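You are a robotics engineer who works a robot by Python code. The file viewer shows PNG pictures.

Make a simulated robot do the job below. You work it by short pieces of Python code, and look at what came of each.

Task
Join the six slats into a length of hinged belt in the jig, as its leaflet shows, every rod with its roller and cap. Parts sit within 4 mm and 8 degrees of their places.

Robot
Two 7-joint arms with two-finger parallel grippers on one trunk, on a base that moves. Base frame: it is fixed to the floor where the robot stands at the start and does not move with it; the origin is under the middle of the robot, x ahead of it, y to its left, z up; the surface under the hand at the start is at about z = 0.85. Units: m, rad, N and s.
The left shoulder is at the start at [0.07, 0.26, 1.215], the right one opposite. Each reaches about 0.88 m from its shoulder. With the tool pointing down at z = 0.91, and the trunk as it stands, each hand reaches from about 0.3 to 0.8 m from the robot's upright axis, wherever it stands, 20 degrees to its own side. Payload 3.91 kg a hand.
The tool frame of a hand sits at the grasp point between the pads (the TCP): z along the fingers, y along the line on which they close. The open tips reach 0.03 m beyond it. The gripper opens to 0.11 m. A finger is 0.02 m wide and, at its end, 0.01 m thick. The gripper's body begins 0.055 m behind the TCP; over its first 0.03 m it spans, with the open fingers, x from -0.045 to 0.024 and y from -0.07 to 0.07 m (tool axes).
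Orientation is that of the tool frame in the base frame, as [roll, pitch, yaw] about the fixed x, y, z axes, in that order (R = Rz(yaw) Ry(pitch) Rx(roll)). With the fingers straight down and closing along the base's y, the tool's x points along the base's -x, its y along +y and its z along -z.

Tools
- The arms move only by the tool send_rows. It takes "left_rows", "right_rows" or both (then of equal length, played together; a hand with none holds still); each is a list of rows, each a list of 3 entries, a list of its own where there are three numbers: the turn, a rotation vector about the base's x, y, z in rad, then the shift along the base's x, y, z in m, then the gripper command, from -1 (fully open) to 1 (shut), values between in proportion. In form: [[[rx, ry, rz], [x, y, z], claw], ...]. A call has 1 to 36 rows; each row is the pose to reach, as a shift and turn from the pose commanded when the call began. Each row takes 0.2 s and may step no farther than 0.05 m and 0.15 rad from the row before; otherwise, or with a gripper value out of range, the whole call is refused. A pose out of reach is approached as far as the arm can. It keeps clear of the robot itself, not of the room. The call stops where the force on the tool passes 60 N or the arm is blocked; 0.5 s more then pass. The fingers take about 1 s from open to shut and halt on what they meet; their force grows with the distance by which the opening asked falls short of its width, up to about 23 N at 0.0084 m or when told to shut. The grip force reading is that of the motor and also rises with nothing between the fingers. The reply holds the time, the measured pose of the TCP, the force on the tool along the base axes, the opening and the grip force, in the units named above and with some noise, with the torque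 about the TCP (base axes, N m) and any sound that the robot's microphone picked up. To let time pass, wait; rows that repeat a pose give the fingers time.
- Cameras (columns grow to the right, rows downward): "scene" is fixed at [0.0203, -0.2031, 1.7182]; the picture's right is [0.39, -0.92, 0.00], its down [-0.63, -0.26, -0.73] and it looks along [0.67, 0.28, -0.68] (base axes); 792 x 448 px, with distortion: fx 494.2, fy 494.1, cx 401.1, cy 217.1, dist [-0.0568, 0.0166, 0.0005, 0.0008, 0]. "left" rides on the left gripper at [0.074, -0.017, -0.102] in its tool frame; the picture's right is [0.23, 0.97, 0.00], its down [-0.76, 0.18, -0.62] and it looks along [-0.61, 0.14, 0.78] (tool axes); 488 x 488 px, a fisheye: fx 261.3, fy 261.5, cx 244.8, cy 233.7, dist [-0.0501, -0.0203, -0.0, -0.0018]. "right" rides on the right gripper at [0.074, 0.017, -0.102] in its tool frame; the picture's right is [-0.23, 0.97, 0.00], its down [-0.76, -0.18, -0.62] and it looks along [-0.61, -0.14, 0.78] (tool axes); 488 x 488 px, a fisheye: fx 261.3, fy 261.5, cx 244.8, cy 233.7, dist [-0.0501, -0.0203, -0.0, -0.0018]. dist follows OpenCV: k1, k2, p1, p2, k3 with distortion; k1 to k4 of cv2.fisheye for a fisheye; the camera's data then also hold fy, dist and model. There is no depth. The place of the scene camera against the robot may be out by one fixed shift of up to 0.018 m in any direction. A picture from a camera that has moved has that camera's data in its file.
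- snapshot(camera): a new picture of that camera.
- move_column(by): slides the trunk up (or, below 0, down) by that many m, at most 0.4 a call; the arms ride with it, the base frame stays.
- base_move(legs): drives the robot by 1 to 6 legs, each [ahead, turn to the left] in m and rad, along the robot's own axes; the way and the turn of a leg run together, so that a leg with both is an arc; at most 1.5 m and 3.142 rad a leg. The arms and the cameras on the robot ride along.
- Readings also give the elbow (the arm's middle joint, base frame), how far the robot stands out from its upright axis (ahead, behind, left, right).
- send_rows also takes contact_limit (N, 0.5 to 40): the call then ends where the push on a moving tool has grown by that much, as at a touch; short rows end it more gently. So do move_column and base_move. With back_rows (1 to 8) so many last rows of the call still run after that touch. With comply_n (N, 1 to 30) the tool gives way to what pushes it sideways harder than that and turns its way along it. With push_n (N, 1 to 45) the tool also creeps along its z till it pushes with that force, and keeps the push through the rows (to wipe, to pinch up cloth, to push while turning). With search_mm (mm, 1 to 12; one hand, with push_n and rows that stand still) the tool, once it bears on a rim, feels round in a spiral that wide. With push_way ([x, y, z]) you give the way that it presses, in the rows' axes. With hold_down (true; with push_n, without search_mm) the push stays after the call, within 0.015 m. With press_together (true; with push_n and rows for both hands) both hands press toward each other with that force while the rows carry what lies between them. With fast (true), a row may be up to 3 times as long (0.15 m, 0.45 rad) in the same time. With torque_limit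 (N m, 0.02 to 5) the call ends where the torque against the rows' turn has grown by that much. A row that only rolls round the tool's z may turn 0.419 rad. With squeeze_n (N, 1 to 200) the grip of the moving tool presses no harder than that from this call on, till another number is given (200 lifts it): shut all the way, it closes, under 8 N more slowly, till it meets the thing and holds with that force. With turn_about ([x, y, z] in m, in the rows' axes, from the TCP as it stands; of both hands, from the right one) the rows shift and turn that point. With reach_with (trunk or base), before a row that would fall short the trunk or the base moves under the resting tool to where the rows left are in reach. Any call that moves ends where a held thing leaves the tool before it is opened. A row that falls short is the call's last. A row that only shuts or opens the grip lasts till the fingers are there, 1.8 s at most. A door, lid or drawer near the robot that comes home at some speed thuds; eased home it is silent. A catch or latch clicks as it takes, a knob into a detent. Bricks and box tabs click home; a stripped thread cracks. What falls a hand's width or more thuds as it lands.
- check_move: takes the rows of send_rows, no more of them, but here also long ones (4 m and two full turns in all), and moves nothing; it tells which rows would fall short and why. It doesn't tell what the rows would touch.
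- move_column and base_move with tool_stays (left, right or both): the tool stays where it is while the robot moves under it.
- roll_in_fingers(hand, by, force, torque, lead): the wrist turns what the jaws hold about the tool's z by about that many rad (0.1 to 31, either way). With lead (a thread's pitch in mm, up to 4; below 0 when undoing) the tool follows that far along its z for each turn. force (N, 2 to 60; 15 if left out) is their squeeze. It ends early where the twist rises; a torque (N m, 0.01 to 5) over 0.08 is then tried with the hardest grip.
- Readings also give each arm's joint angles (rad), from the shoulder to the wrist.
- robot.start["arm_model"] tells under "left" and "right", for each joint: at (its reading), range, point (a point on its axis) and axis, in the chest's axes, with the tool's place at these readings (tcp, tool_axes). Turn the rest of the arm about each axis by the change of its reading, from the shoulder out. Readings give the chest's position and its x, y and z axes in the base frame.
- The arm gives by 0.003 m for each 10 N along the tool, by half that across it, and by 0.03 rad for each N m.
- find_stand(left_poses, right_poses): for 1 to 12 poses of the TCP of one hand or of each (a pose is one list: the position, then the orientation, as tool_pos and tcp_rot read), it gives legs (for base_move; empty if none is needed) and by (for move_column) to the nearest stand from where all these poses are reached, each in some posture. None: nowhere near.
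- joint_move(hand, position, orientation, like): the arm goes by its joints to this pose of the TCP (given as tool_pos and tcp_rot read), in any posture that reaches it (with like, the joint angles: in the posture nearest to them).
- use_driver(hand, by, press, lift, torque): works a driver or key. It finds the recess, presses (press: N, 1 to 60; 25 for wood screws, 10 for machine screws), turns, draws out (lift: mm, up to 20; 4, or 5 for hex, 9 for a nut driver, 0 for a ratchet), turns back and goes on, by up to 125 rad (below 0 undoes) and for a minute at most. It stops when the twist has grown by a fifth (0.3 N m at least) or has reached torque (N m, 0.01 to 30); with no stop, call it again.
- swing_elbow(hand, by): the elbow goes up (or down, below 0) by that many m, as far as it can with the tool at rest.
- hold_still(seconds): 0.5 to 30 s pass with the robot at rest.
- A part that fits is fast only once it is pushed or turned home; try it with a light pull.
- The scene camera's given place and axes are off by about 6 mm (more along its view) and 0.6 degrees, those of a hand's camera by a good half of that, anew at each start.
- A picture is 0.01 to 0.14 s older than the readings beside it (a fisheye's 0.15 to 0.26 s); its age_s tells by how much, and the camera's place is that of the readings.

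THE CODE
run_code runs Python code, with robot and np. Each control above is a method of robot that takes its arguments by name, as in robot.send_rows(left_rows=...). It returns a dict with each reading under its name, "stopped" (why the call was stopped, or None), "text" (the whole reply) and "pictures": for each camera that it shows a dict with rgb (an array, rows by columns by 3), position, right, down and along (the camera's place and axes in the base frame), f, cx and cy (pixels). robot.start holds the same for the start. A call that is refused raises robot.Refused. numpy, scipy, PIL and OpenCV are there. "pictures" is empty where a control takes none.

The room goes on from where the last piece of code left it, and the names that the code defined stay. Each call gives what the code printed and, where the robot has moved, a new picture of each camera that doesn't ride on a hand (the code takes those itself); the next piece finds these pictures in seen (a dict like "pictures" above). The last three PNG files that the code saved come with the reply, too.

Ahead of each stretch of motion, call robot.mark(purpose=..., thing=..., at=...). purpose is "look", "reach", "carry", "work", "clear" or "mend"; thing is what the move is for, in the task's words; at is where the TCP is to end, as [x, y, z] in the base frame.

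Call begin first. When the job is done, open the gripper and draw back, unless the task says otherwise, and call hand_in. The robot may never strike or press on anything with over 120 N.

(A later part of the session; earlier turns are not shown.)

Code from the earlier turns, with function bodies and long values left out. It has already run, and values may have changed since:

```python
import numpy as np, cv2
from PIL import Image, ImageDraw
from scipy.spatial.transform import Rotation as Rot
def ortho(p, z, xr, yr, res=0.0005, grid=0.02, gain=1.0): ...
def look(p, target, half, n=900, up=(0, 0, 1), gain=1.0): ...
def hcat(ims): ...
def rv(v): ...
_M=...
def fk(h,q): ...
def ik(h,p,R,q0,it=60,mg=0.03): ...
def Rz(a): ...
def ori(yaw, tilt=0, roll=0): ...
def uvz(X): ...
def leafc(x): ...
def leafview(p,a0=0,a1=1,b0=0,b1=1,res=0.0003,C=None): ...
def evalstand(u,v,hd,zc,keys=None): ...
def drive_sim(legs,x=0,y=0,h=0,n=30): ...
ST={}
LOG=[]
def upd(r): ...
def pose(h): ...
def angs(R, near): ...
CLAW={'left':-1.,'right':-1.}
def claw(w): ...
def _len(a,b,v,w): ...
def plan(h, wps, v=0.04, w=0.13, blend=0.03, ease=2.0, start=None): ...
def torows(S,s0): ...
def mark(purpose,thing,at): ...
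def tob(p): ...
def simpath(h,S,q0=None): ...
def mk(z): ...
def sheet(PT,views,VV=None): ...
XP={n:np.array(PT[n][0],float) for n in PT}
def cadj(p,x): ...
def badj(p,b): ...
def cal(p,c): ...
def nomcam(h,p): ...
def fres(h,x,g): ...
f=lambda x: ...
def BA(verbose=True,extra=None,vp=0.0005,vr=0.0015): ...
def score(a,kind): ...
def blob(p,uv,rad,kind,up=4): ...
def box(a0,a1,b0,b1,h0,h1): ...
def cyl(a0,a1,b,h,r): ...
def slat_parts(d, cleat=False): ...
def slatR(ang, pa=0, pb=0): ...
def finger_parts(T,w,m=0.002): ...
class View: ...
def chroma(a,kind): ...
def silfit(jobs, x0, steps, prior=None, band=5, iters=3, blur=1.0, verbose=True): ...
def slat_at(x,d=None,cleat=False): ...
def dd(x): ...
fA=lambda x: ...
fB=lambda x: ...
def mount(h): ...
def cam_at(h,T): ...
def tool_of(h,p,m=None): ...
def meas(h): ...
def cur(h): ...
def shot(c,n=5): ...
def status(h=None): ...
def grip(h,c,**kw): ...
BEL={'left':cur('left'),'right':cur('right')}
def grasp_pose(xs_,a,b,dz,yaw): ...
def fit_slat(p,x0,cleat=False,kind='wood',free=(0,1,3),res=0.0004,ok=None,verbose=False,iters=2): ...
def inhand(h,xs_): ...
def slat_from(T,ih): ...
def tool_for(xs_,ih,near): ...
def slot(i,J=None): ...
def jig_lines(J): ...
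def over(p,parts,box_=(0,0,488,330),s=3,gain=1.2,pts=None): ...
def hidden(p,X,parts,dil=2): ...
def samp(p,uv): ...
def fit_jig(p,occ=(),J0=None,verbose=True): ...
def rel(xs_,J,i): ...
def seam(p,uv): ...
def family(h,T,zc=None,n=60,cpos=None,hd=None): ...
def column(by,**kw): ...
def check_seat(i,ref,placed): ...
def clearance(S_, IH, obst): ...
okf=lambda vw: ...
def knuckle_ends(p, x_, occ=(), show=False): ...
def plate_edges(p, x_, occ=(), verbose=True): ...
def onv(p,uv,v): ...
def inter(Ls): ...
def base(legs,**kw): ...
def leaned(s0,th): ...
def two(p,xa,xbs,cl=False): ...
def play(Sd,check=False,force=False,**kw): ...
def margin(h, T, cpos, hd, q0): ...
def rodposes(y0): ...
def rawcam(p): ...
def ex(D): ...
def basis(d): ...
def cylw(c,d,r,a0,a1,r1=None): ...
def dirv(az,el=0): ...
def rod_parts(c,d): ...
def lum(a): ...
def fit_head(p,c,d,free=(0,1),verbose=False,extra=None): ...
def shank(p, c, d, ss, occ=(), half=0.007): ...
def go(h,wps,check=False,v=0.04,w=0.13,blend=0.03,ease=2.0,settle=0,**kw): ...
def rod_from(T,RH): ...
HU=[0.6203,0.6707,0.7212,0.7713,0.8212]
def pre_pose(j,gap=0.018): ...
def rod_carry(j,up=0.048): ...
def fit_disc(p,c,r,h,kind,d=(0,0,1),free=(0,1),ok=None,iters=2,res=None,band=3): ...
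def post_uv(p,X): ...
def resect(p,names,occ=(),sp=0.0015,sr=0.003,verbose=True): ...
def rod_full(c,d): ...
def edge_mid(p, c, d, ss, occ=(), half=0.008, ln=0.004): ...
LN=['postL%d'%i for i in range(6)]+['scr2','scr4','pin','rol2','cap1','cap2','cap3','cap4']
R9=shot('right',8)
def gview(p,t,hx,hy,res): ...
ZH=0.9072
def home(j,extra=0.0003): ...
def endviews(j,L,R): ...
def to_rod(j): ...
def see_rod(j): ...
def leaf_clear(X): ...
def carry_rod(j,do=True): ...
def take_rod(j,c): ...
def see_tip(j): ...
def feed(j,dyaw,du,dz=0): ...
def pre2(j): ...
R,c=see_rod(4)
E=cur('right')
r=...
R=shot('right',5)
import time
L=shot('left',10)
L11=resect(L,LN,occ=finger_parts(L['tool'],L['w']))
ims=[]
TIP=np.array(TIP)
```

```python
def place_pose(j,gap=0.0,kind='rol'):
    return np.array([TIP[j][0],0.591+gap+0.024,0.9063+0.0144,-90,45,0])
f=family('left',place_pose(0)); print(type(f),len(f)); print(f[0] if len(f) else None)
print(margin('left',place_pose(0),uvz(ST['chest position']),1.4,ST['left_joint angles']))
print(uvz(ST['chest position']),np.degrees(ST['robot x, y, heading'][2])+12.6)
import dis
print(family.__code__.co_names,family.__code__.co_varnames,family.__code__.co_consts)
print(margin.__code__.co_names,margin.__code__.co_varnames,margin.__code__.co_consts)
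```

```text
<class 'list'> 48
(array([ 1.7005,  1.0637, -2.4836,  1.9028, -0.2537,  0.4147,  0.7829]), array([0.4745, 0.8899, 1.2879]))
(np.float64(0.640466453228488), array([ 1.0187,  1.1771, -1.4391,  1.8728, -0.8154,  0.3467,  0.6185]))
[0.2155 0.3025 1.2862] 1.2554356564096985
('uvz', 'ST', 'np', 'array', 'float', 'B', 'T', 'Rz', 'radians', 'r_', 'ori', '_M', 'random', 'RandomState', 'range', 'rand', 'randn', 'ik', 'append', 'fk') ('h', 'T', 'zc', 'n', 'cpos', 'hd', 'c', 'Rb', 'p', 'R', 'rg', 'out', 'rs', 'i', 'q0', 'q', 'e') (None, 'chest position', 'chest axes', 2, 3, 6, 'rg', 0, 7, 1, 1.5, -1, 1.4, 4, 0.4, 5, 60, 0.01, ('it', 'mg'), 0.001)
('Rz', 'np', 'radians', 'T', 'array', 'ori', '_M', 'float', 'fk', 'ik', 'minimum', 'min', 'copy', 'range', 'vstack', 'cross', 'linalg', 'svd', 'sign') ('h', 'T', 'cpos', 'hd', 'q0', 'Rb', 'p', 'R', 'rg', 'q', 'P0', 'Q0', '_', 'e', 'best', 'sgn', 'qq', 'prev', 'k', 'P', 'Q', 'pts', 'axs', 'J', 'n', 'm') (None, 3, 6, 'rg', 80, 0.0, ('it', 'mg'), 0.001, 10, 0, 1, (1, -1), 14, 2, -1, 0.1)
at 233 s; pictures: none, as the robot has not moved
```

```python
def curve(h,T,cpos,hd,q0=None,step=0.08,n=40):
    Rb=Rz(np.radians(hd)); p=Rb.T@(T[:3]-cpos); R=Rb.T@ori(*T[3:6]); rg=_M[h]['rg']
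    seeds=[q0] if q0 is not None else []
    seeds+=[np.array([1.6,0.6,-1.9,1.6,-0.7,0.2,s]) for s in (0,1.5,-1.5)]+[np.array([0.8,0.4,-1.0,1.4,-0.7,0.2,0])]
    for s in seeds:
        q,e=ik(h,p,R,s,it=80,mg=0.0)
        if e<1e-3: break
    else: return []
    out=[]
    for sg in (1,-1):
        qq=q.copy(); prev=None; o=[]
        for k in range(n):
            P,Q,pts,axs=fk(h,qq); m=np.minimum(qq-rg[:,0],rg[:,1]-qq).min()
            o.append((qq.copy(),m,pts@Rb.T+cpos))
            J=np.vstack([np.cross(axs,P-pts).T,0.25*axs.T]); nv=np.linalg.svd(J)[2][-1]
            nv=nv*(sg*np.sign(nv[0]+1e-9) if prev is None else np.sign(nv@prev)); prev=nv
            q2=qq+step*nv
            if (q2<rg[:,0]).any() or (q2>rg[:,1]).any(): break
            qq,e=ik(h,p,R,q2,it=10,mg=0.0)
            if e>1e-3: break
        out=o[::-1] if sg==1 else out+o[1:]
    return out
def pick_pose(n,yaw,tilt=-45):
    # the lower finger corner 1 mm over the table on the part's axis
    R=ori(yaw,tilt,0); c=np.r_[XP[n][:2],0.851]; return np.r_[c-R@np.array([-0.0096,0,0.03]),yaw,tilt,0]
def summ(h,T,cpos,hd):
    c=curve(h,T,np.array(cpos),hd)
    if not c: return '   none'
    m=np.array([x[1] for x in c]); E=np.array([x[2][3] for x in c]); ok=m>0.12
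    if not ok.any(): return 'm%.2f only'%m.max()
    return 'm%.2f ez %.2f-%.2f ev max %.2f q4 %.2f'%(m.max(),E[ok,2].min(),E[ok,2].max(),E[ok,1].max(),c[m.argmax()][0][3])
for cpos,hd in [((0.2155,0.3025,1.286),1.3),((0.2155,0.3025,1.22),-12),((0.2155,0.3025,1.16),-12),((0.2155,0.3025,1.2),-22)]:
    print('==',cpos,hd)
    for j in (0,2,4): print('place',j,summ('left',place_pose(j,0.02),cpos,hd))
    for n,ys in [('rol4',(-150,-180)),('rol5',(-150,-170)),('cap5',(-165,-180)),('rol1',(-200,-225)),('rol2',(-200,-225)),('rol3',(-205,-225)),('cap2',(-205,-230))]:
        print(n,' | '.join('%d: '%y+summ('left',pick_pose(n,y),cpos,hd) for y in ys))
```

```text
== (0.2155, 0.3025, 1.286) 1.3
place 0 m0.67 ez 1.11-1.28 ev max 0.91 q4 1.84
place 2 m0.74 ez 1.14-1.28 ev max 0.87 q4 1.49
place 4 m0.65 ez 1.19-1.26 ev max 0.79 q4 0.94
rol4 -150: m0.86 ez 1.01-1.25 ev max 0.73 q4 1.25 | -180: m1.04 ez 0.98-1.25 ev max 0.79 q4 1.34
rol5 -150:    none | -170:    none
cap5 -165:    none | -180:    none
rol1 -200: m0.59 ez 1.00-1.23 ev max 0.61 q4 1.86 | -225: m0.64 ez 0.91-1.25 ev max 0.65 q4 1.87
rol2 -200: m0.07 only | -225: m0.53 ez 0.92-1.25 ev max 0.59 q4 1.83
rol3 -205: m0.14 ez 1.03-1.09 ev max 0.44 q4 1.09 | -225: m0.23 ez 1.00-1.19 ev max 0.48 q4 1.12
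cap2 -205: m0.22 ez 1.02-1.02 ev max 0.47 q4 1.71 | -230: m0.39 ez 0.93-1.17 ev max 0.53 q4 1.80
== (0.2155, 0.3025, 1.22) -12
place 0 m0.42 ez 1.19-1.35 ev max 0.91 q4 2.09
place 2 m0.70 ez 1.11-1.23 ev max 0.89 q4 1.78
place 4 m0.66 ez 1.14-1.24 ev max 0.84 q4 1.37
rol4 -150: m0.56 ez 0.96-1.25 ev max 0.75 q4 1.63 | -180: m0.82 ez 0.94-1.24 ev max 0.83 q4 1.70
rol5 -150:    none | -170:    none
cap5 -165: m0.98 ez 0.99-1.21 ev max 0.71 q4 1.02 | -180: m0.94 ez 0.99-1.21 ev max 0.73 q4 1.01
rol1 -200: m0.07 only | -225: m0.32 ez 0.99-1.24 ev max 0.61 q4 2.20
rol2 -200:    none | -225: m0.37 ez 1.12-1.27 ev max 0.47 q4 2.12
rol3 -205: m0.38 ez 0.94-1.23 ev max 0.45 q4 1.48 | -225: m0.52 ez 0.90-1.26 ev max 0.49 q4 1.53
cap2 -205:    none | -230: m0.13 ez 1.17-1.17 ev max 0.34 q4 2.04
== (0.2155, 0.3025, 1.16) -12
place 0 m0.35 ez 1.09-1.35 ev max 0.92 q4 2.16
place 2 m0.57 ez 1.08-1.18 ev max 0.89 q4 1.84
place 4 m0.56 ez 1.12-1.21 ev max 0.84 q4 1.44
rol4 -150: m0.33 ez 1.14-1.23 ev max 0.75 q4 1.69 | -180: m0.73 ez 0.92-1.21 ev max 0.83 q4 1.79
rol5 -150: m0.55 ez 1.02-1.13 ev max 0.74 q4 0.58 | -170: m0.43 ez 1.10-1.13 ev max 0.75 q4 0.47
cap5 -165: m0.90 ez 0.95-1.19 ev max 0.72 q4 1.12 | -180: m0.84 ez 0.95-1.19 ev max 0.74 q4 1.11
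rol1 -200: m0.08 only | -225: m0.20 ez 1.10-1.27 ev max 0.56 q4 2.31
rol2 -200:    none | -225: m0.28 ez 1.17-1.27 ev max 0.42 q4 2.23
rol3 -205: m0.29 ez 0.90-1.23 ev max 0.42 q4 1.58 | -225: m0.50 ez 0.87-1.26 ev max 0.47 q4 1.60
cap2 -205:    none | -230: m0.06 only
== (0.2155, 0.3025, 1.2) -22
place 0 m0.36 ez 1.10-1.36 ev max 0.90 q4 2.16
place 2 m0.63 ez 1.12-1.34 ev max 0.88 q4 1.88
place 4 m0.59 ez 1.13-1.21 ev max 0.84 q4 1.51
rol4 -150: m0.34 ez 1.13-1.23 ev max 0.76 q4 1.80 | -180: m0.66 ez 1.00-1.21 ev max 0.83 q4 1.85
rol5 -150: m0.69 ez 1.03-1.17 ev max 0.76 q4 0.73 | -170: m0.62 ez 1.07-1.16 ev max 0.77 q4 0.66
cap5 -165: m0.90 ez 0.97-1.21 ev max 0.73 q4 1.27 | -180: m0.94 ez 0.97-1.21 ev max 0.76 q4 1.26
rol1 -200: m0.00 only | -225: m0.13 ez 1.17-1.24 ev max 0.49 q4 2.38
rol2 -200:    none | -225: m0.17 ez 1.24-1.25 ev max 0.29 q4 2.31
rol3 -205: m0.37 ez 1.12-1.27 ev max 0.38 q4 1.66 | -225: m0.68 ez 0.88-1.27 ev max 0.47 q4 1.75
cap2 -205:    none | -230: m0.00 only
at 233 s; pictures: none, as the robot has not moved
```

```python
def boxpts(x0,x1,y0,y1,z0,z1,st=0.004):
    g=[np.linspace(a,b,max(2,int(np.ceil(abs(b-a)/st))+1)) for a,b in((x0,x1),(y0,y1),(z0,z1))]
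    G=np.stack(np.meshgrid(*g,indexing='ij'),-1); m=np.ones(G.shape[:3],bool); m[1:-1,1:-1,1:-1]=False; return G[m]
def sph(c,r,n=200):
    i=np.arange(n)+0.5; z=1-2*i/n; a=np.pi*(1+5**0.5)*i; return np.array(c)+r*np.c_[np.sqrt(1-z*z)*np.cos(a),np.sqrt(1-z*z)*np.sin(a),z]
def bodypts(h):
    cy=-0.017 if h=='left' else 0.017
    return np.vstack([boxpts(-0.045,0.024,-0.07,0.07,-0.10,-0.055,0.008),sph([0.08,cy,-0.11],0.03),sph([0,0,-0.135],0.05),sph([0,0,-0.19],0.06)])
BODY={h:bodypts(h) for h in('left','right')}
def fingpts(w): return np.vstack([boxpts(-0.01,0.01,s*w/2,s*(w/2+0.011),-0.055,0.03,0.003) for s in(-1,1)]+[boxpts(-0.0115,0.0115,s*w/2,s*(w/2+0.019),-0.055,0.008,0.004) for s in(-1,1)])
def dbox(P,lo,hi):
    q=np.maximum(np.array(lo)-P,P-np.array(hi)); return np.linalg.norm(np.maximum(q,0),axis=1)+np.minimum(q.max(1),0)
GONE=set()
def envd(P,skip=(),table=True):
    d={'belt':dbox(P,(0.56,0.356,0.85),(0.885,0.574,0.93)).min(),'plate':dbox(P,(0.55,0.342,0.85),(0.89,0.592,0.862)).min(),
       'tips':dbox(P,(0.606,0.57,0.892),(0.836,0.594,0.921)).min(),'back':1.125-P[:,0].max(),'wall':0.975-P[:,1].max(),'tray':dbox(P,(0.59,-0.19,0.85),(0.82,0.05,0.885)).min()}
    if table: d['table']=dbox(P,(0.53,-1,0.8),(1.2,1,0.85)).min()
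    ub=0.838+(P[:,1]+0.12)*(0.034/0.42)+(P[:,2]-0.85)*0.47
    d['leaflet']=np.linalg.norm(np.maximum(np.c_[(ub-P[:,0])*0.9,P[:,1]-0.31,-0.13-P[:,1],P[:,2]-1.125],0),axis=1).min()
    for n in XP:
        if n[:3] in('cap','rol') and n not in GONE and n not in skip:
            r,hh=(0.007,0.015) if n[0]=='c' else (0.014,0.01)
            d[n]=np.hypot(np.maximum(np.linalg.norm(P[:,:2]-XP[n][:2],axis=1)-r,0),np.maximum(P[:,2]-0.85-hh,0)).min()
    k=min((k for k in d if k not in skip),key=d.get); return d[k],k
def handd(h,T,w,skip=()):
    R=ori(*T[3:6]); return envd(BODY[h]@R.T+T[:3]),envd(fingpts(w)@R.T+T[:3],skip=skip,table=False)
for n in ['rol1','rol2','rol3','cap1','cap2','cap3','cap4']:
    print(n,' | '.join('%d: %s %.0f, %s %.0f'%((y,)+sum([(k,d*1000) for d,k in handd('left',pick_pose(n,y),0.042 if n[0]=='r' else 0.028,(n,))],())) for y in(-180,-195,-210,-225,-240)))
for n in ['rol4','rol5','cap5']:
    print(n,' | '.join('%d: %s %.0f, %s %.0f'%((y,)+sum([(k,d*1000) for d,k in handd('left',pick_pose(n,y),0.042 if n[0]=='r' else 0.028,(n,))],())) for y in(-135,-150,-165,-180,-195,-210,-225)))
S_=shot('scene',6); look(S_,[0.70,0.56,1.1],0.2,900,gain=1.8).save('a.png')
```

```text
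rol1 -180: cap1 24, rol2 24 | -195: belt 11, rol2 26 | -210: belt -10, rol2 31 | -225: belt -17, rol2 34 | -240: belt -18, rol2 34
rol2 -180: cap2 23, cap1 33 | -195: cap1 27, cap1 27 | -210: cap1 32, cap1 22 | -225: table 36, cap1 15 | -240: table 36, cap1 12
rol3 -180: tray 1, tray -1 | -195: tray 1, tray 0 | -210: tray 19, tray 4 | -225: cap4 26, tray 6 | -240: cap4 25, tray 11
cap1 -180: table 51, cap2 25 | -195: table 39, cap2 30 | -210: table 36, rol2 28 | -225: table 36, rol2 23 | -240: table 36, rol2 22
cap2 -180: table 55, cap1 27 | -195: table 41, cap1 23 | -210: table 36, cap1 19 | -225: table 36, cap1 17 | -240: cap1 33, cap1 21
cap3 -180: tray 1, tray 12 | -195: tray 1, tray 13 | -210: tray 24, tray 16 | -225: rol2 27, tray 17 | -240: rol2 27, tray 20
cap4 -180: tray 24, cap3 19 | -195: rol1 26, cap3 20 | -210: rol2 29, cap3 24 | -225: rol2 26, cap3 29 | -240: rol2 26, cap3 30
rol4 -135: belt -21, belt 16 | -150: belt -23, belt 8 | -165: belt -29, belt 9 | -180: tips -11, plate 18 | -195: tips -3, plate 16 | -210: tips 14, plate 20 | -225: tips 29, plate 26
rol5 -135: back 35, back 26 | -150: table 36, back 31 | -165: wall 30, back 37 | -180: wall 18, back 45 | -195: wall -10, wall 34 | -210: wall -46, wall 23 | -225: wall -77, wall 17
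cap5 -135: rol4 31, back 29 | -150: table 36, back 32 | -165: table 36, back 37 | -180: table 36, back 43 | -195: table 36, back 37 | -210: rol4 33, back 32 | -225: back 33, back 29
at 233 s; pictures: a.png
```

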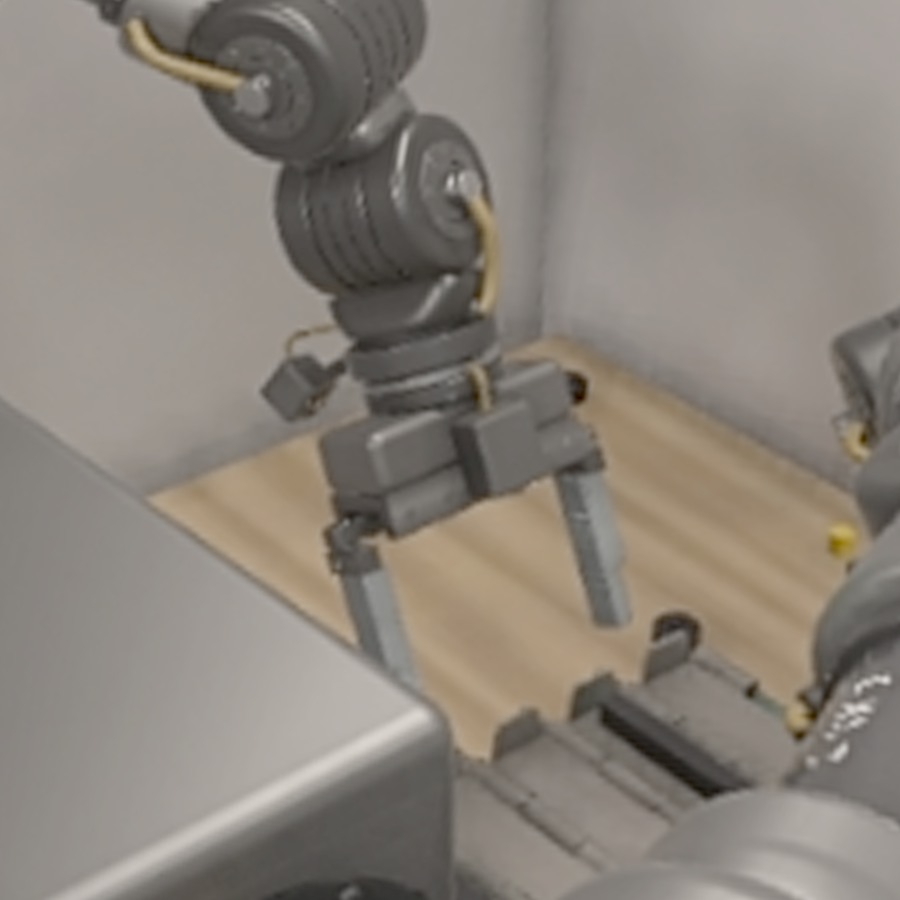

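```python
T=BEL['left']; Rt=ori(*T[3:6])
parts=[box(-0.024,0.024,-0.06,0.06,-0.10,-0.055),box(-0.045,-0.02,-0.02,0.02,-0.10,-0.058),sph([0.074,-0.017,-0.102],0.022),sph([0,0,-0.19],0.05),sph([0,0,-0.135],0.04)]
vw=View(S_,T[:3]+[0,0.03,0.07],0.16,0.16,0.0004,ax=(0.3,-1,0))
a=vw.show([x@Rt.T+T[:3] for x in parts],each=True,gain=1.8)
b=ortho(S_,0.85,(0.54,0.88),(-0.02,0.28),res=0.0004,grid=0.02,gain=1.3)
hcat([a,b]).save('a.png')
ortho(R9,0.853,(0.56,0.86),(-0.02,0.2),res=0.0003,grid=0.02,gain=1.3).save('b.png')
```

```text
at 233 s; pictures: a.png, b.png
```

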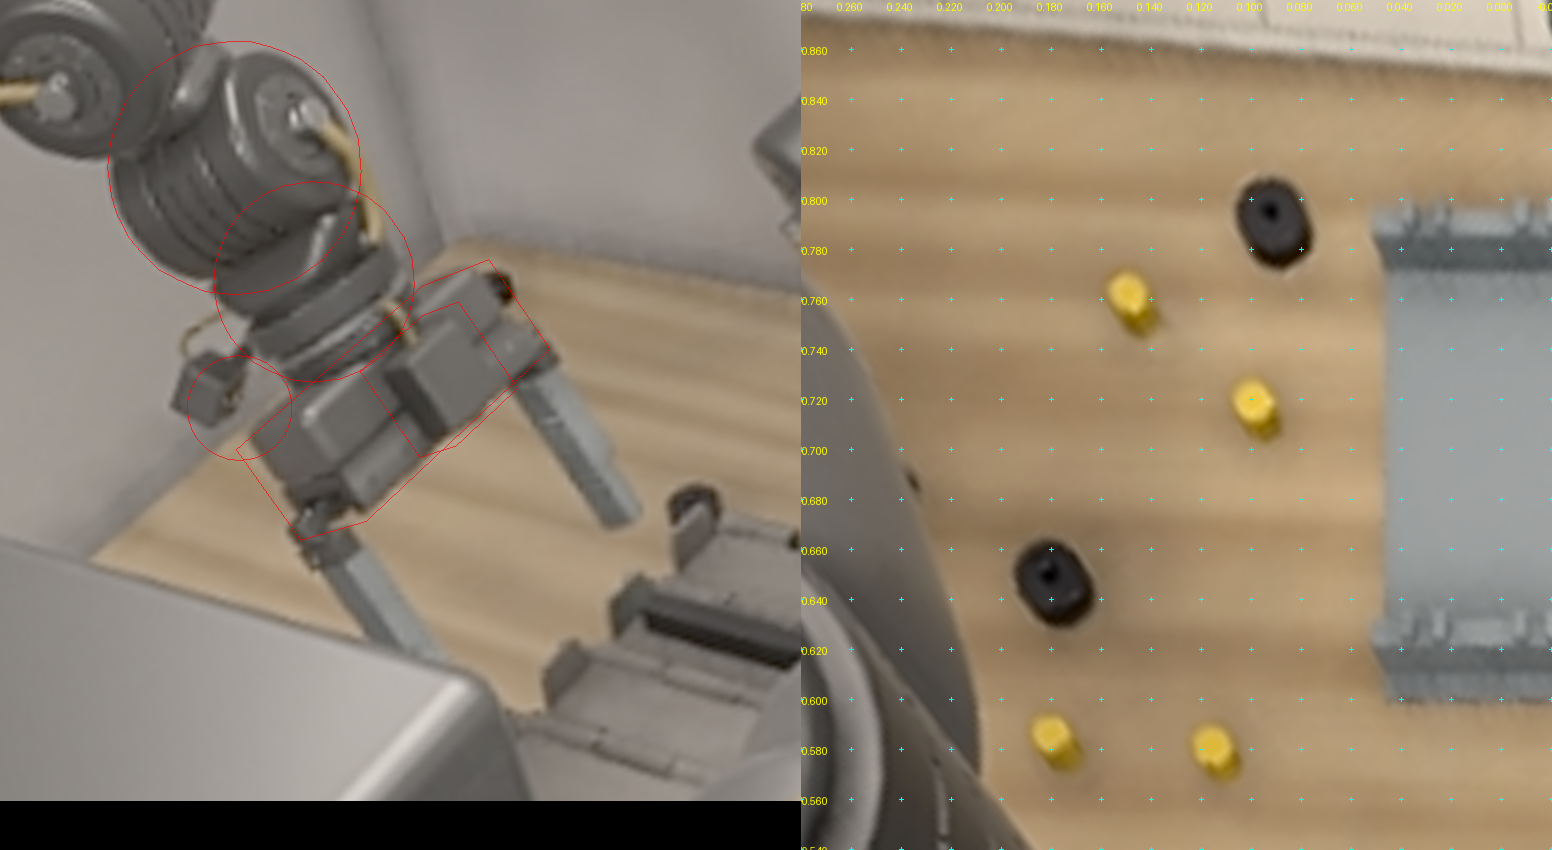

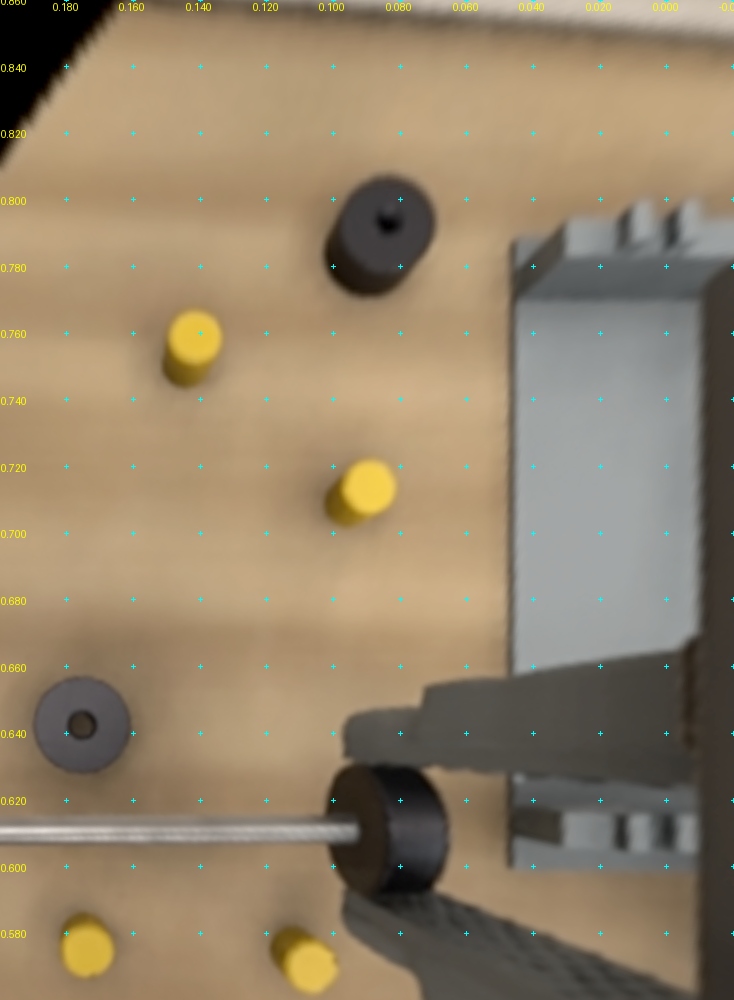

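```python
def bodypts(h):
    cy=-0.019 if h=='left' else 0.019
    return np.vstack([boxpts(-0.025,0.025,-0.062,0.062,-0.10,-0.055,0.006),boxpts(-0.046,-0.02,-0.021,0.021,-0.10,-0.056,0.006),sph([0.082,cy,-0.11],0.024),sph([0,0,-0.135],0.042),sph([0,0,-0.19],0.055)])
BODY={h:bodypts(h) for h in('left','right')}
def envd(P,skip=(),table=True):
    d={'belt':dbox(P,(0.563,0.356,0.85),(0.877,0.574,0.93)).min(),'plate':dbox(P,(0.553,0.342,0.85),(0.888,0.592,0.862)).min(),
       'tips':dbox(P,(0.606,0.57,0.892),(0.836,0.594,0.921)).min(),'back':1.125-P[:,0].max(),'wall':0.975-P[:,1].max(),
       'tray':min(dbox(P,(0.6,-0.19,0.85),(0.79,0.047,0.855)).min(),dbox(P,(0.606,-0.19,0.85),(0.62,0.047,0.878)).min(),dbox(P,(0.769,-0.19,0.85),(0.783,0.047,0.878)).min())}
    if table: d['table']=dbox(P,(0.53,-1,0.8),(1.2,1,0.85)).min()
    ub=0.838+(P[:,1]+0.12)*(0.034/0.42)+(P[:,2]-0.85)*0.47
    d['leaflet']=np.linalg.norm(np.maximum(np.c_[(ub-P[:,0])*0.9,P[:,1]-0.31,-0.13-P[:,1],P[:,2]-1.125],0),axis=1).min()
    for n in XP:
        if n[:3] in('cap','rol') and n not in GONE and n not in skip:
            r,hh=(0.007,0.015) if n[0]=='c' else (0.014,0.01)
            d[n]=np.hypot(np.maximum(np.linalg.norm(P[:,:2]-XP[n][:2],axis=1)-r,0),np.maximum(P[:,2]-0.85-hh,0)).min()
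    k=min((k for k in d if k not in skip),key=d.get); return d[k],k
for n,ys in [('rol1',(-180,-195,-205,-215,-225)),('rol3',(-180,-195,-210,-225,-240)),('cap3',(-180,-195,-210,-225,-240)),('rol4',(-150,-165,-180,-195,-210)),('rol5',(-135,-150,-165,-180))]:
    print(n,' | '.join('%d: %s %.0f, %s %.0f'%((y,)+sum([(k,d*1000) for d,k in handd('left',pick_pose(n,y),0.042 if n[0]=='r' else 0.028,(n,))],())) for y in ys))
def best(h,T,cpos,hd):
    c=curve(h,T,np.array(cpos),hd,step=0.2,n=14)
    if not c: return 0,0
    m=np.array([x[1] for x in c]); return m.max(),max(x[2][3][1] for x in c)
t0=time.time()
for cpos,hd in [((0.215,0.24,1.28),0),((0.215,0.24,1.28),-6),((0.19,0.24,1.25),-6),((0.215,0.21,1.26),0),((0.215,0.26,1.28),-3)]:
    o=[('p0',best('left',place_pose(0,0.02),cpos,hd)),('p4',best('left',place_pose(4,0.02),cpos,hd))]
    o+=[(n,best('left',pick_pose(n,y),cpos,hd)) for n,y in [('rol1',-200),('rol2',-220),('rol3',-215),('cap1',-220),('cap2',-225),('cap5',-170)]]
    o+=[('b%d'%j,best('right',np.array([HU[j],0.343,0.929,270,0,0]),cpos,hd)) for j in(0,4)]
    print(cpos,hd,' '.join('%s %.2f'%(n,v[0]) for n,v in o),'ev',round(o[0][1][1],3),round(time.time()-t0))
```

```text
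rol1 -180: table 36, rol2 24 | -195: belt 23, rol2 26 | -205: belt 10, rol2 29 | -215: belt 2, rol2 33 | -225: belt -2, rol2 34
rol3 -180: cap3 21, tray 2 | -195: cap3 22, tray 4 | -210: cap3 25, tray 7 | -225: cap4 27, tray 9 | -240: cap4 26, tray 14
cap3 -180: tray 28, tray 18 | -195: tray 24, tray 22 | -210: rol2 27, tray 21 | -225: rol2 27, tray 22 | -240: rol2 26, cap4 22
rol4 -150: belt -13, belt 15 | -165: belt -14, belt 9 | -180: tips 2, plate 20 | -195: tips 4, plate 18 | -210: tips 22, plate 21
rol5 -135: table 36, back 26 | -150: table 36, back 31 | -165: table 36, back 37 | -180: wall 26, back 45
(0.215, 0.24, 1.28) 0 p0 0.70 p4 0.54 rol1 0.52 rol2 0.52 rol3 0.39 cap1 0.42 cap2 0.53 cap5 0.00 b0 0.11 b4 0.00 ev 0.857 1
(0.215, 0.24, 1.28) -6 p0 0.72 p4 0.60 rol1 0.19 rol2 0.45 rol3 0.51 cap1 0.35 cap2 0.48 cap5 0.48 b0 0.00 b4 0.00 ev 0.856 1
(0.19, 0.24, 1.25) -6 p0 0.66 p4 0.54 rol1 0.24 rol2 0.45 rol3 0.50 cap1 0.12 cap2 0.46 cap5 0.00 b0 0.00 b4 0.00 ev 0.854 2
(0.215, 0.21, 1.26) 0 p0 0.64 p4 0.46 rol1 0.28 rol2 0.42 rol3 0.47 cap1 0.10 cap2 0.43 cap5 0.00 b0 0.04 b4 0.00 ev 0.832 2
(0.215, 0.26, 1.28) -3 p0 0.70 p4 0.63 rol1 0.26 rol2 0.53 rol3 0.40 cap1 0.43 cap2 0.52 cap5 0.28 b0 0.10 b4 0.00 ev 0.875 3
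at 233 s; pictures: none, as the robot has not moved
```

```python
def back_pose(j,gap=0.0,yaw=270,tilt=-40):
    R=ori(yaw,tilt,0); c=np.array([HU[j],0.3562-gap,0.9063]); return np.r_[c-R@np.array([0.0096,0,0.03]),yaw,tilt,0]
for cpos,hd in [((0.215,0.24,1.28),0),((0.215,0.24,1.28),-6),((0.215,0.26,1.28),0),((0.215,0.26,1.28),-5),((0.215,0.25,1.31),-3),((0.215,0.25,1.2),-3),((0.215,0.3025,1.28),1.3)]:
    o=[('p0',best('left',place_pose(0,0.02),cpos,hd)),('p4',best('left',place_pose(4,0.02),cpos,hd))]
    o+=[(n,best('left',pick_pose(n,y),cpos,hd)) for n,y in [('rol1',-203),('rol2',-225),('rol3',-220),('cap1',-230),('cap2',-230),('cap5',-170)]]
    o+=[('b%d'%j,best('right',back_pose(j),cpos,hd)) for j in(0,2,4)]+[('b4y',best('right',back_pose(4,yaw=250),cpos,hd))]
    print(cpos,hd,' '.join('%s %.2f'%(n,v[0]) for n,v in o),'ev',round(o[0][1][1],3))
for hd in (-12,-16,-20,-24):
  for z in (1.16,1.2,1.24):
    cpos=(0.2155,0.3025,z)
    o=[('p3',best('left',place_pose(3,0.02),cpos,hd)),('p4',best('left',place_pose(4,0.02),cpos,hd))]+[(n,best('left',pick_pose(n,y),cpos,hd)) for n,y in [('rol4',-210),('rol5',-155)]]+[('b%d'%j,best('right',back_pose(j,yaw=255,tilt=-45),cpos,hd)) for j in(3,4)]
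    print(hd,z,' '.join('%s %.2f'%(n,v[0]) for n,v in o),'ev',round(o[0][1][1],3),round(o[2][1][1],3))
for j in (3,4): print(handd('right',back_pose(j),0.0,('belt','plate')),handd('right',back_pose(j,yaw=255),0.0,('belt','plate')))
print(summ('left',place_pose(0,0.02),(0.2155,0.3025,1.286),1.3))
for x in curve('left',place_pose(0,0.02),np.array((0.2155,0.3025,1.286)),1.3,step=0.25,n=30): print(np.round(x[0],2),round(x[1],2),np.round(x[2][3],3))
```

```text
(0.215, 0.24, 1.28) 0 p0 0.70 p4 0.54 rol1 0.52 rol2 0.52 rol3 0.41 cap1 0.39 cap2 0.53 cap5 0.00 b0 0.63 b2 0.59 b4 0.43 b4y 0.52 ev 0.857
(0.215, 0.24, 1.28) -6 p0 0.72 p4 0.60 rol1 0.43 rol2 0.44 rol3 0.54 cap1 0.33 cap2 0.47 cap5 0.48 b0 0.52 b2 0.45 b4 0.24 b4y 0.36 ev 0.856
(0.215, 0.26, 1.28) 0 p0 0.72 p4 0.60 rol1 0.55 rol2 0.56 rol3 0.36 cap1 0.43 cap2 0.51 cap5 0.00 b0 0.62 b2 0.64 b4 0.49 b4y 0.57 ev 0.875
(0.215, 0.26, 1.28) -5 p0 0.68 p4 0.64 rol1 0.48 rol2 0.50 rol3 0.46 cap1 0.38 cap2 0.52 cap5 0.49 b0 0.59 b2 0.52 b4 0.33 b4y 0.44 ev 0.875
(0.215, 0.25, 1.31) -3 p0 0.78 p4 0.59 rol1 0.56 rol2 0.57 rol3 0.44 cap1 0.45 cap2 0.58 cap5 0.00 b0 0.60 b2 0.53 b4 0.34 b4y 0.45 ev 0.861
(0.215, 0.25, 1.2) -3 p0 0.58 p4 0.51 rol1 0.20 rol2 0.35 rol3 0.44 cap1 0.21 cap2 0.17 cap5 0.68 b0 0.56 b2 0.56 b4 0.42 b4y 0.49 ev 0.875
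(0.215, 0.3025, 1.28) 1.3 p0 0.66 p4 0.64 rol1 0.60 rol2 0.52 rol3 0.21 cap1 0.54 cap2 0.38 cap5 0.00 b0 0.53 b2 0.76 b4 0.63 b4y 0.71 ev 0.911
-12 1.16 p3 0.58 p4 0.58 rol4 0.88 rol5 0.47 b3 0.51 b4 0.43 ev 0.872 0.852
-12 1.2 p3 0.62 p4 0.58 rol4 0.94 rol5 0.30 b3 0.51 b4 0.42 ev 0.868 0.846
-12 1.24 p3 0.71 p4 0.67 rol4 1.00 rol5 0.00 b3 0.49 b4 0.40 ev 0.862 0.839
-16 1.16 p3 0.53 p4 0.54 rol4 0.83 rol5 0.61 b3 0.41 b4 0.32 ev 0.871 0.853
-16 1.2 p3 0.61 p4 0.58 rol4 0.89 rol5 0.51 b3 0.41 b4 0.31 ev 0.868 0.848
-16 1.24 p3 0.71 p4 0.69 rol4 0.96 rol5 0.32 b3 0.40 b4 0.29 ev 0.863 0.841
-20 1.16 p3 0.73 p4 0.48 rol4 0.79 rol5 0.71 b3 0.32 b4 0.21 ev 0.869 0.852
-20 1.2 p3 0.60 p4 0.57 rol4 0.85 rol5 0.63 b3 0.31 b4 0.19 ev 0.866 0.847
-20 1.24 p3 0.73 p4 0.70 rol4 0.91 rol5 0.49 b3 0.30 b4 0.17 ev 0.861 0.84
-24 1.16 p3 0.73 p4 0.41 rol4 0.74 rol5 0.78 b3 0.22 b4 0.09 ev 0.864 0.848
-24 1.2 p3 0.77 p4 0.57 rol4 0.80 rol5 0.72 b3 0.21 b4 0.07 ev 0.861 0.844
-24 1.24 p3 0.83 p4 0.70 rol4 0.87 rol5 0.60 b3 0.19 b4 0.04 ev 0.857 0.838
((np.float64(0.06671695249445309), 'belt'), (np.float64(0.10187099865830848), 'leaflet')) ((np.float64(0.055244962349203466), 'belt'), (np.float64(0.10263023448138389), 'rol1'))
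((np.float64(0.030053108036894174), 'leaflet'), (np.float64(0.05793638925565509), 'leaflet')) ((np.float64(0.04988776852095156), 'leaflet'), (np.float64(0.0642053424454108), 'leaflet'))
m0.67 ez 1.11-1.28 ev max 0.91 q4 1.84
[ 1.68  1.11 -2.42  1.87 -0.33  0.46  0.73] 0.14 [0.459 0.899 1.282]
[ 1.57  1.15 -2.24  1.86 -0.44  0.45  0.69] 0.33 [0.447 0.904 1.266]
[ 1.45  1.18 -2.05  1.86 -0.55  0.44  0.66] 0.51 [0.437 0.908 1.251]
[ 1.32  1.2  -1.86  1.85 -0.64  0.43  0.63] 0.66 [0.429 0.91  1.236]
[ 1.18  1.21 -1.67  1.85 -0.73  0.41  0.61] 0.67 [0.422 0.91  1.222]
[ 1.05  1.21 -1.48  1.84 -0.81  0.4   0.58] 0.65 [0.415 0.91  1.207]
[ 0.92  1.2  -1.29  1.83 -0.9   0.38  0.55] 0.57 [0.409 0.908 1.192]
[ 0.79  1.17 -1.1   1.82 -0.99  0.35  0.53] 0.48 [0.404 0.905 1.175]
[ 0.67  1.14 -0.91  1.81 -1.09  0.33  0.5 ] 0.38 [0.399 0.901 1.157]
[ 0.57  1.09 -0.73  1.8  -1.2   0.29  0.47] 0.26 [0.394 0.894 1.137]
[ 0.48  1.03 -0.55  1.78 -1.33  0.25  0.44] 0.14 [0.391 0.883 1.114]
[ 0.41  0.96 -0.38  1.76 -1.46  0.19  0.41] 0.01 [0.39  0.869 1.089]
at 233 s; pictures: none, as the robot has not moved
```

```python
CORNER=np.array([-0.0096,0,0.03])
def place_pose(j,gap=0.0,lean=0):
    # leading finger corner on the rod's axis, 'gap' left of the tip
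    R=ori(-90,45,lean); return np.r_[TIP[j]+[0,gap,0]-R@CORNER,-90,45,lean]
print(place_pose(0,0.008,30),ori(-90,45,30)[:,2])
for cpos,hd in [((0.2155,0.3025,1.286),-4),((0.2155,0.3025,1.33),-4),((0.2155,0.3025,1.33),-10),((0.2155,0.3025,1.37),-10)]:
    print('==',cpos,hd)
    for j,ls in [(0,(0,-20,-30,20)),(1,(0,-15,-25)),(2,(0,-10)),(3,(0,10)),(4,(0,20))]:
        print(j,' | '.join('%d: m%.2f ev%.3f'%((l,)+best('left',place_pose(j,0.008,l),cpos,hd)) for l in ls))
    o=[(n,best('left',pick_pose(n,y),cpos,hd)) for n,y in [('rol1',-203),('rol2',-225),('rol3',-225),('cap1',-230),('cap2',-230),('cap3',-225),('cap4',-220),('cap5',-170)]]
    o+=[('b%d'%j,best('right',back_pose(j),cpos,hd)) for j in(0,2,4)]
    print(' '.join('%s %.2f'%(n,v[0]) for n,v in o))
```

```text
[  0.6145   0.6273   0.9188 -90.      45.      30.    ] [ 0.3536 -0.7071 -0.6124]
== (0.2155, 0.3025, 1.286) -4
0 0: m0.60 ev0.910 | -20: m0.65 ev0.886 | -30: m0.54 ev0.868 | 20: m0.48 ev0.923
1 0: m0.75 ev0.894 | -15: m0.65 ev0.871 | -25: m0.54 ev0.850
2 0: m0.74 ev0.872 | -10: m0.66 ev0.853
3 0: m0.74 ev0.844 | 10: m0.80 ev0.863
4 0: m0.70 ev0.806 | 20: m0.91 ev0.851
rol1 0.60 rol2 0.61 rol3 0.34 cap1 0.50 cap2 0.45 cap3 0.39 cap4 0.49 cap5 0.49 b0 0.62 b2 0.64 b4 0.47
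== (0.2155, 0.3025, 1.33) -4
0 0: m0.70 ev0.902 | -20: m0.66 ev0.875 | -30: m0.60 ev0.854 | 20: m0.59 ev0.916
1 0: m0.84 ev0.884 | -15: m0.69 ev0.859 | -25: m0.59 ev0.836
2 0: m0.77 ev0.861 | -10: m0.71 ev0.840
3 0: m0.73 ev0.830 | 10: m0.87 ev0.851
4 0: m0.71 ev0.790 | 20: m0.93 ev0.838
rol1 0.67 rol2 0.62 rol3 0.32 cap1 0.61 cap2 0.46 cap3 0.39 cap4 0.48 cap5 0.00 b0 0.71 b2 0.63 b4 0.42
== (0.2155, 0.3025, 1.33) -10
0 0: m0.65 ev0.900 | -20: m0.73 ev0.877 | -30: m0.63 ev0.859 | 20: m0.53 ev0.912
1 0: m0.78 ev0.885 | -15: m0.72 ev0.864 | -25: m0.65 ev0.843
2 0: m0.85 ev0.865 | -10: m0.71 ev0.847
3 0: m0.79 ev0.839 | 10: m0.89 ev0.856
4 0: m0.72 ev0.803 | 20: m0.99 ev0.845
rol1 0.64 rol2 0.65 rol3 0.45 cap1 0.55 cap2 0.53 cap3 0.50 cap4 0.60 cap5 0.55 b0 0.60 b2 0.48 b4 0.21
== (0.2155, 0.3025, 1.37) -10
0 0: m0.75 ev0.891 | -20: m0.77 ev0.865 | -30: m0.64 ev0.845 | 20: m0.65 ev0.903
1 0: m0.88 ev0.875 | -15: m0.78 ev0.851 | -25: m0.64 ev0.828
2 0: m0.85 ev0.853 | -10: m0.77 ev0.833
3 0: m0.85 ev0.824 | 10: m0.94 ev0.844
4 0: m0.77 ev0.786 | 20: m1.04 ev0.831
rol1 0.72 rol2 0.69 rol3 0.42 cap1 0.67 cap2 0.52 cap3 0.48 cap4 0.57 cap5 0.00 b0 0.59 b2 0.45 b4 0.14
at 233 s; pictures: none, as the robot has not moved
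```

```python
src='''
from scipy.interpolate import PchipInterpolator
def flow(h,wps,v=0.04,w=0.135,blend=0.04,ease=2.0,start=None,c0=None):
    # wps: (u,v,z,f,claw[,speed]) with the last one a full pose; f = share of the turn done there
    T0=cur(h) if start is None else np.array(start,float); TE,cE=wps[-1][0],wps[-1][1]
    P=[np.r_[T0[:3],0,CLAW[h] if c0 is None else c0]]+[np.array(x[:5],float) for x in wps[:-1]]+[np.r_[TE[:3],1,cE]]
    V=[x[5] if len(x)>5 else v for x in wps[:-1]]+[wps[-1][2] if len(wps[-1])>2 else v]
    R0=ori(*T0[3:6]); r=Rot.from_matrix(ori(*TE[3:6])@R0.T).as_rotvec(); n=np.linalg.norm(r)
    if n>1.5 and r[2]*(TE[3]-T0[3])<0: r=r-r/n*2*np.pi; n=np.linalg.norm(r)
    m=len(P)-1; L=[max(np.linalg.norm(P[i+1][:3]-P[i][:3]),1e-6) for i in range(m)]; fr=lambda i:min(0.48,blend/L[i]); D=[];sp=[]
    for i in range(m):
        a=0 if i==0 else fr(i); b=1 if i==m-1 else 1-fr(i)
        for s in np.linspace(a,b,50): D.append(P[i]+(P[i+1]-P[i])*s); sp.append(V[i])
        if i<m-1:
            A_=D[-1]; C_=P[i+1]+(P[i+2]-P[i+1])*fr(i+1)
            for s in np.linspace(0,1,32)[1:-1]: D.append((1-s)**2*A_+2*s*(1-s)*P[i+1]+s*s*C_); sp.append(V[i]*(1-s)+V[i+1]*s)
    D=np.array(D); d=np.diff(D,axis=0); T=np.r_[0,np.cumsum(np.max([np.linalg.norm(d[:,:3],axis=1)/np.array(sp[1:]),abs(d[:,3])*n/w,abs(d[:,4])/0.4],0)+1e-9)]
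    tot=T[-1]; e=min(ease,tot); k=max(1,int(np.ceil(tot+e-1e-6))); tt=np.arange(1,k+1)*(tot+e)/k
    s=np.where(tt<e,tt**2/(2*e+1e-12),np.where(tt>tot,tot-(tot+e-tt)**2/(2*e+1e-12),tt-e/2))
    Q=np.stack([np.interp(s,T,D[:,i]) for i in range(5)],1); S=[]; y=T0[3]
    for q in Q:
        a=angs(rv(r*q[3])@R0,y); y=a[0]; S.append(np.r_[q[:3],a,q[4]])
    S=np.array(S); assert abs(S[-1,3]-TE[3])<1e-3,(S[-1],TE); return S
def hold(h,n,T=None,c=None): return np.tile(np.r_[cur(h) if T is None else T,CLAW[h] if c is None else c],(n,1))
def seg(a,b,n): return a+(b-a)*np.linspace(0,1,n)[:,None]
def armballs(pts,T,h):
    R=ori(*T[3:6]); cy=-0.019 if h=='left' else 0.019
    X=np.vstack([seg(pts[1],pts[3],7),seg(pts[3],pts[5],8)[1:],np.array([[0,0,-0.135],[0,0,-0.08],[0,0.04,-0.078],[0,-0.04,-0.078],[0.082,cy,-0.11],[0,0,-0.025],[0,0,0.01]])@R.T+T[:3]])
    return X,np.r_[[0.07]*6,0.078,0.065,[0.055]*6,0.045,0.047,0.035,0.035,0.025,0.036,0.032]
def sim(Sd,q0=None,cpos=None,hd=None,skip=(),verbose=True):
    n=max(len(S) for S in Sd.values()); Sd={h:(np.vstack([Sd[h]]+[Sd[h][-1:]]*(n-len(Sd[h]))) if h in Sd else hold(h,n)) for h in('left','right')}
    c=uvz(ST['chest position']) if cpos is None else np.array(cpos); hd=np.degrees(ST['robot x, y, heading'][2])+12.6 if hd is None else hd; Rb=Rz(np.radians(hd))
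    out={}; balls={}
    for h,S in Sd.items():
        q=np.array(ST[h+'_joint angles'] if q0 is None else q0[h]); rg=_M[h]['rg']; rec=[]; balls[h]=[]
        for i,s in enumerate(S):
            q,e=ik(h,Rb.T@(s[:3]-c),Rb.T@ori(*s[3:6]),q,mg=0.1); pts=fk(h,q)[2]@Rb.T+c; mj=np.minimum(q-rg[:,0],rg[:,1]-q)
            b,f=handd(h,s[:6],(1-s[6])*0.055 if s[6]<0.99 else 0.027,skip); X,r=armballs(pts,s,h); balls[h].append((X,r))
            a=min((envd(X[k:k+1])[0]-r[k],k) for k in range(3,14))
            rec.append((e,mj.min(),mj.argmin()+1,pts[3][1],b[0],b[1],f[0],f[1],a[0],a[1]))
        out[h]=q; g=lambda k,fn=min:fn(range(n),key=lambda i:rec[i][k])
        if verbose: print(h,'err %.4f@%d'%(rec[g(0,max)][0],g(0,max)),'margin %.2f j%d@%d'%(rec[g(1)][1],rec[g(1)][2],g(1)),'ev %.3f@%d'%(rec[g(3,max)][3],g(3,max)),'body %.0f %s@%d'%(rec[g(4)][4]*1e3,rec[g(4)][5],g(4)),'fing %.0f %s@%d'%(rec[g(6)][6]*1e3,rec[g(6)][7],g(6)),'arm %.0f #%d@%d'%(rec[g(8)][8]*1e3,rec[g(8)][9],g(8)),'q',np.round(q,2))
    mu=[(np.linalg.norm(a[0][2:,None]-b[0][None,2:],axis=2)-a[1][2:,None]-b[1][None,2:]).min() for a,b in zip(balls['left'],balls['right'])]
    if verbose: print('   rows',n,'arms apart %.0f@%d'%(min(mu)*1e3,np.argmin(mu)))
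    return out
def pick_pose(n,yaw,c=None,up=0.0015,tilt=-45):
    R=ori(yaw,tilt,0); c=np.r_[(XP[n] if c is None else c)[:2],0.85+up]; return np.r_[c-R@CORNER,yaw,tilt,0]
def both(L,R,s=750): return hcat([Image.fromarray(np.uint8(p['rgb'].clip(0,255))).resize((s,s),Image.BICUBIC) for p in(L,R)])
'''
open('t.py','w').write(src); exec(src)
BEL['left']=(BEL['left']+L11['tool'])/2
OR=claw(0.042)
PP=pick_pose('rol4',-213)+[0,0,0.04,0,0,0]
S1=flow('left',[(0.82,0.61,1.02,0.6,-0.2),(PP,OR)],blend=0.08)
q=sim({'left':S1},skip=('rol4',)); print(play({'left':S1},check=True)['text'])
G=pick_pose('rol4',-213); PL=place_pose(4,0.02,15)+[0,0,0.022,0,0,0]
S2=flow('left',[(G[0],G[1]+0.005,0.93,0.05,1),(0.87,0.67,0.965,0.6,1),(PL,1)],start=G,c0=1)
q=sim({'left':S2},q0=q,skip=('rol4',))
```

```text
left err 0.0002@19 margin 0.11 j3@19 ev 0.810@0 body 36 tips@19 fing 16 belt@15 arm 87 #6@0 q [ 1.59  0.65 -2.45  1.26  0.06  0.1  -1.31]
right err 0.0015@0 margin 0.10 j2@0 ev 0.189@0 body 49 leaflet@0 fing 2 belt@0 arm 113 #13@14 q [ 1.55 -0.3  -2.14  0.71 -1.16  0.4  -2.01]
   rows 20 arms apart 104@4
every row is in reach
left err 0.0001@19 margin 0.13 j3@0 ev 0.839@19 body 26 tips@0 fing 17 tips@19 arm 58 #6@19 q [ 1.41  0.87 -1.88  1.27 -0.55  0.64  0.5 ]
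right err 0.0015@15 margin 0.10 j2@0 ev 0.189@0 body 49 leaflet@0 fing 2 belt@0 arm 113 #13@17 q [ 1.55 -0.3  -2.14  0.71 -1.16  0.4  -2.01]
   rows 20 arms apart 166@3
at 233 s; pictures: scene
```

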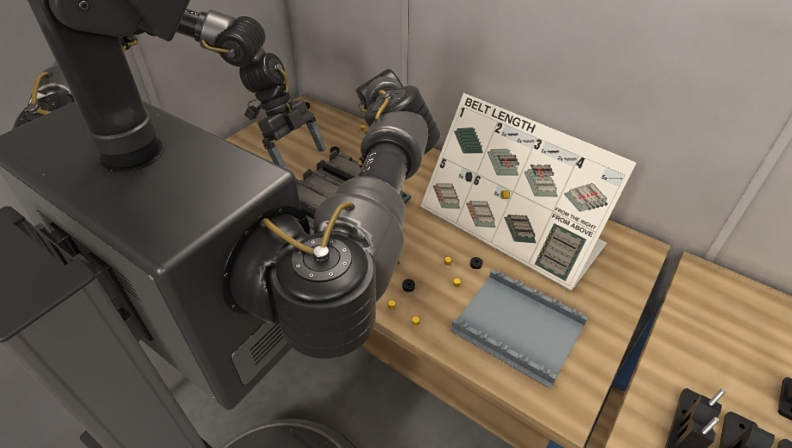

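```python
S1=flow('left',[(0.86,0.64,1.025,0.7,0.0),(PP,OR)],blend=0.08); S1=np.vstack([S1,S1[-1:]])
sim({'left':S1},skip=('rol4',))
mark('reach','roller',pick_pose('rol4',-213))
r=play({'left':S1}); status()
def see_part(n):
    L=shot('left',8); k=n[0]=='r'
    c,vw=fit_disc(L,np.r_[XP[n][:2],0.855 if k else 0.8575],*((0.0137,0.010,'k') if k else (0.0068,0.015,'y')),iters=3,band=4)
    print(n,c,'d',np.round((c-XP[n])*1000,1))
    hcat([Image.fromarray(np.uint8(L['rgb'].clip(0,255))).resize((700,700),Image.BICUBIC),vw.show([cylw(c,(0,0,1),*((0.0137,-0.005,0.005) if k else (0.0068,-0.0075,0.0075)))],sc=2,gain=1.6)]).save('a.png'); return L,c
L,c=see_part('rol4')
```

```text
left err 0.0002@19 margin 0.11 j3@19 ev 0.810@0 body 36 tips@19 fing 34 belt@16 arm 87 #6@0 q [ 1.59  0.65 -2.46  1.26  0.06  0.1  -1.31]
right err 0.0015@0 margin 0.10 j2@0 ev 0.189@0 body 49 leaflet@0 fing 2 belt@0 arm 113 #13@14 q [ 1.55 -0.3  -2.14  0.71 -1.16  0.4  -2.01]
   rows 21 arms apart 104@3
left [   0.9167    0.6459    0.9202 -213.0905  -44.9882   -0.0364] dev [0.6 0.7 1.5] [-0.18  0.02 -0.07] w 0.042 ff 0.1 F [-0.7  1.1 -0.6] T [-0.03 -0.03  0.  ] 
   q [ 1.5   0.73 -2.17  1.27 -0.14  0.09 -1.48] elbow [0.571 0.803 1.242]
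right [  0.8206   0.3426   0.929  269.5672  -0.0536   0.1867] dev [-0.5 -1.9 -0.4] [-0.1   0.07  0.11] w 0.0147 ff 0.0 F [ 0.6 -1.3  0.9] T [-0.03 -0.01  0.  ] 
   q [ 1.54 -0.31 -2.1   0.67 -1.2   0.38 -2.05] elbow [0.639 0.193 1.259]
   t 237.8 stopped None chest [0.215 0.304 1.283] out [0.749, 0.284, 0.573, 0.332]
rol4 [0.9288 0.6362 0.855 ] d [ 0.3 -1.4  0.2]
at 238 s; pictures: scene, a.png
```

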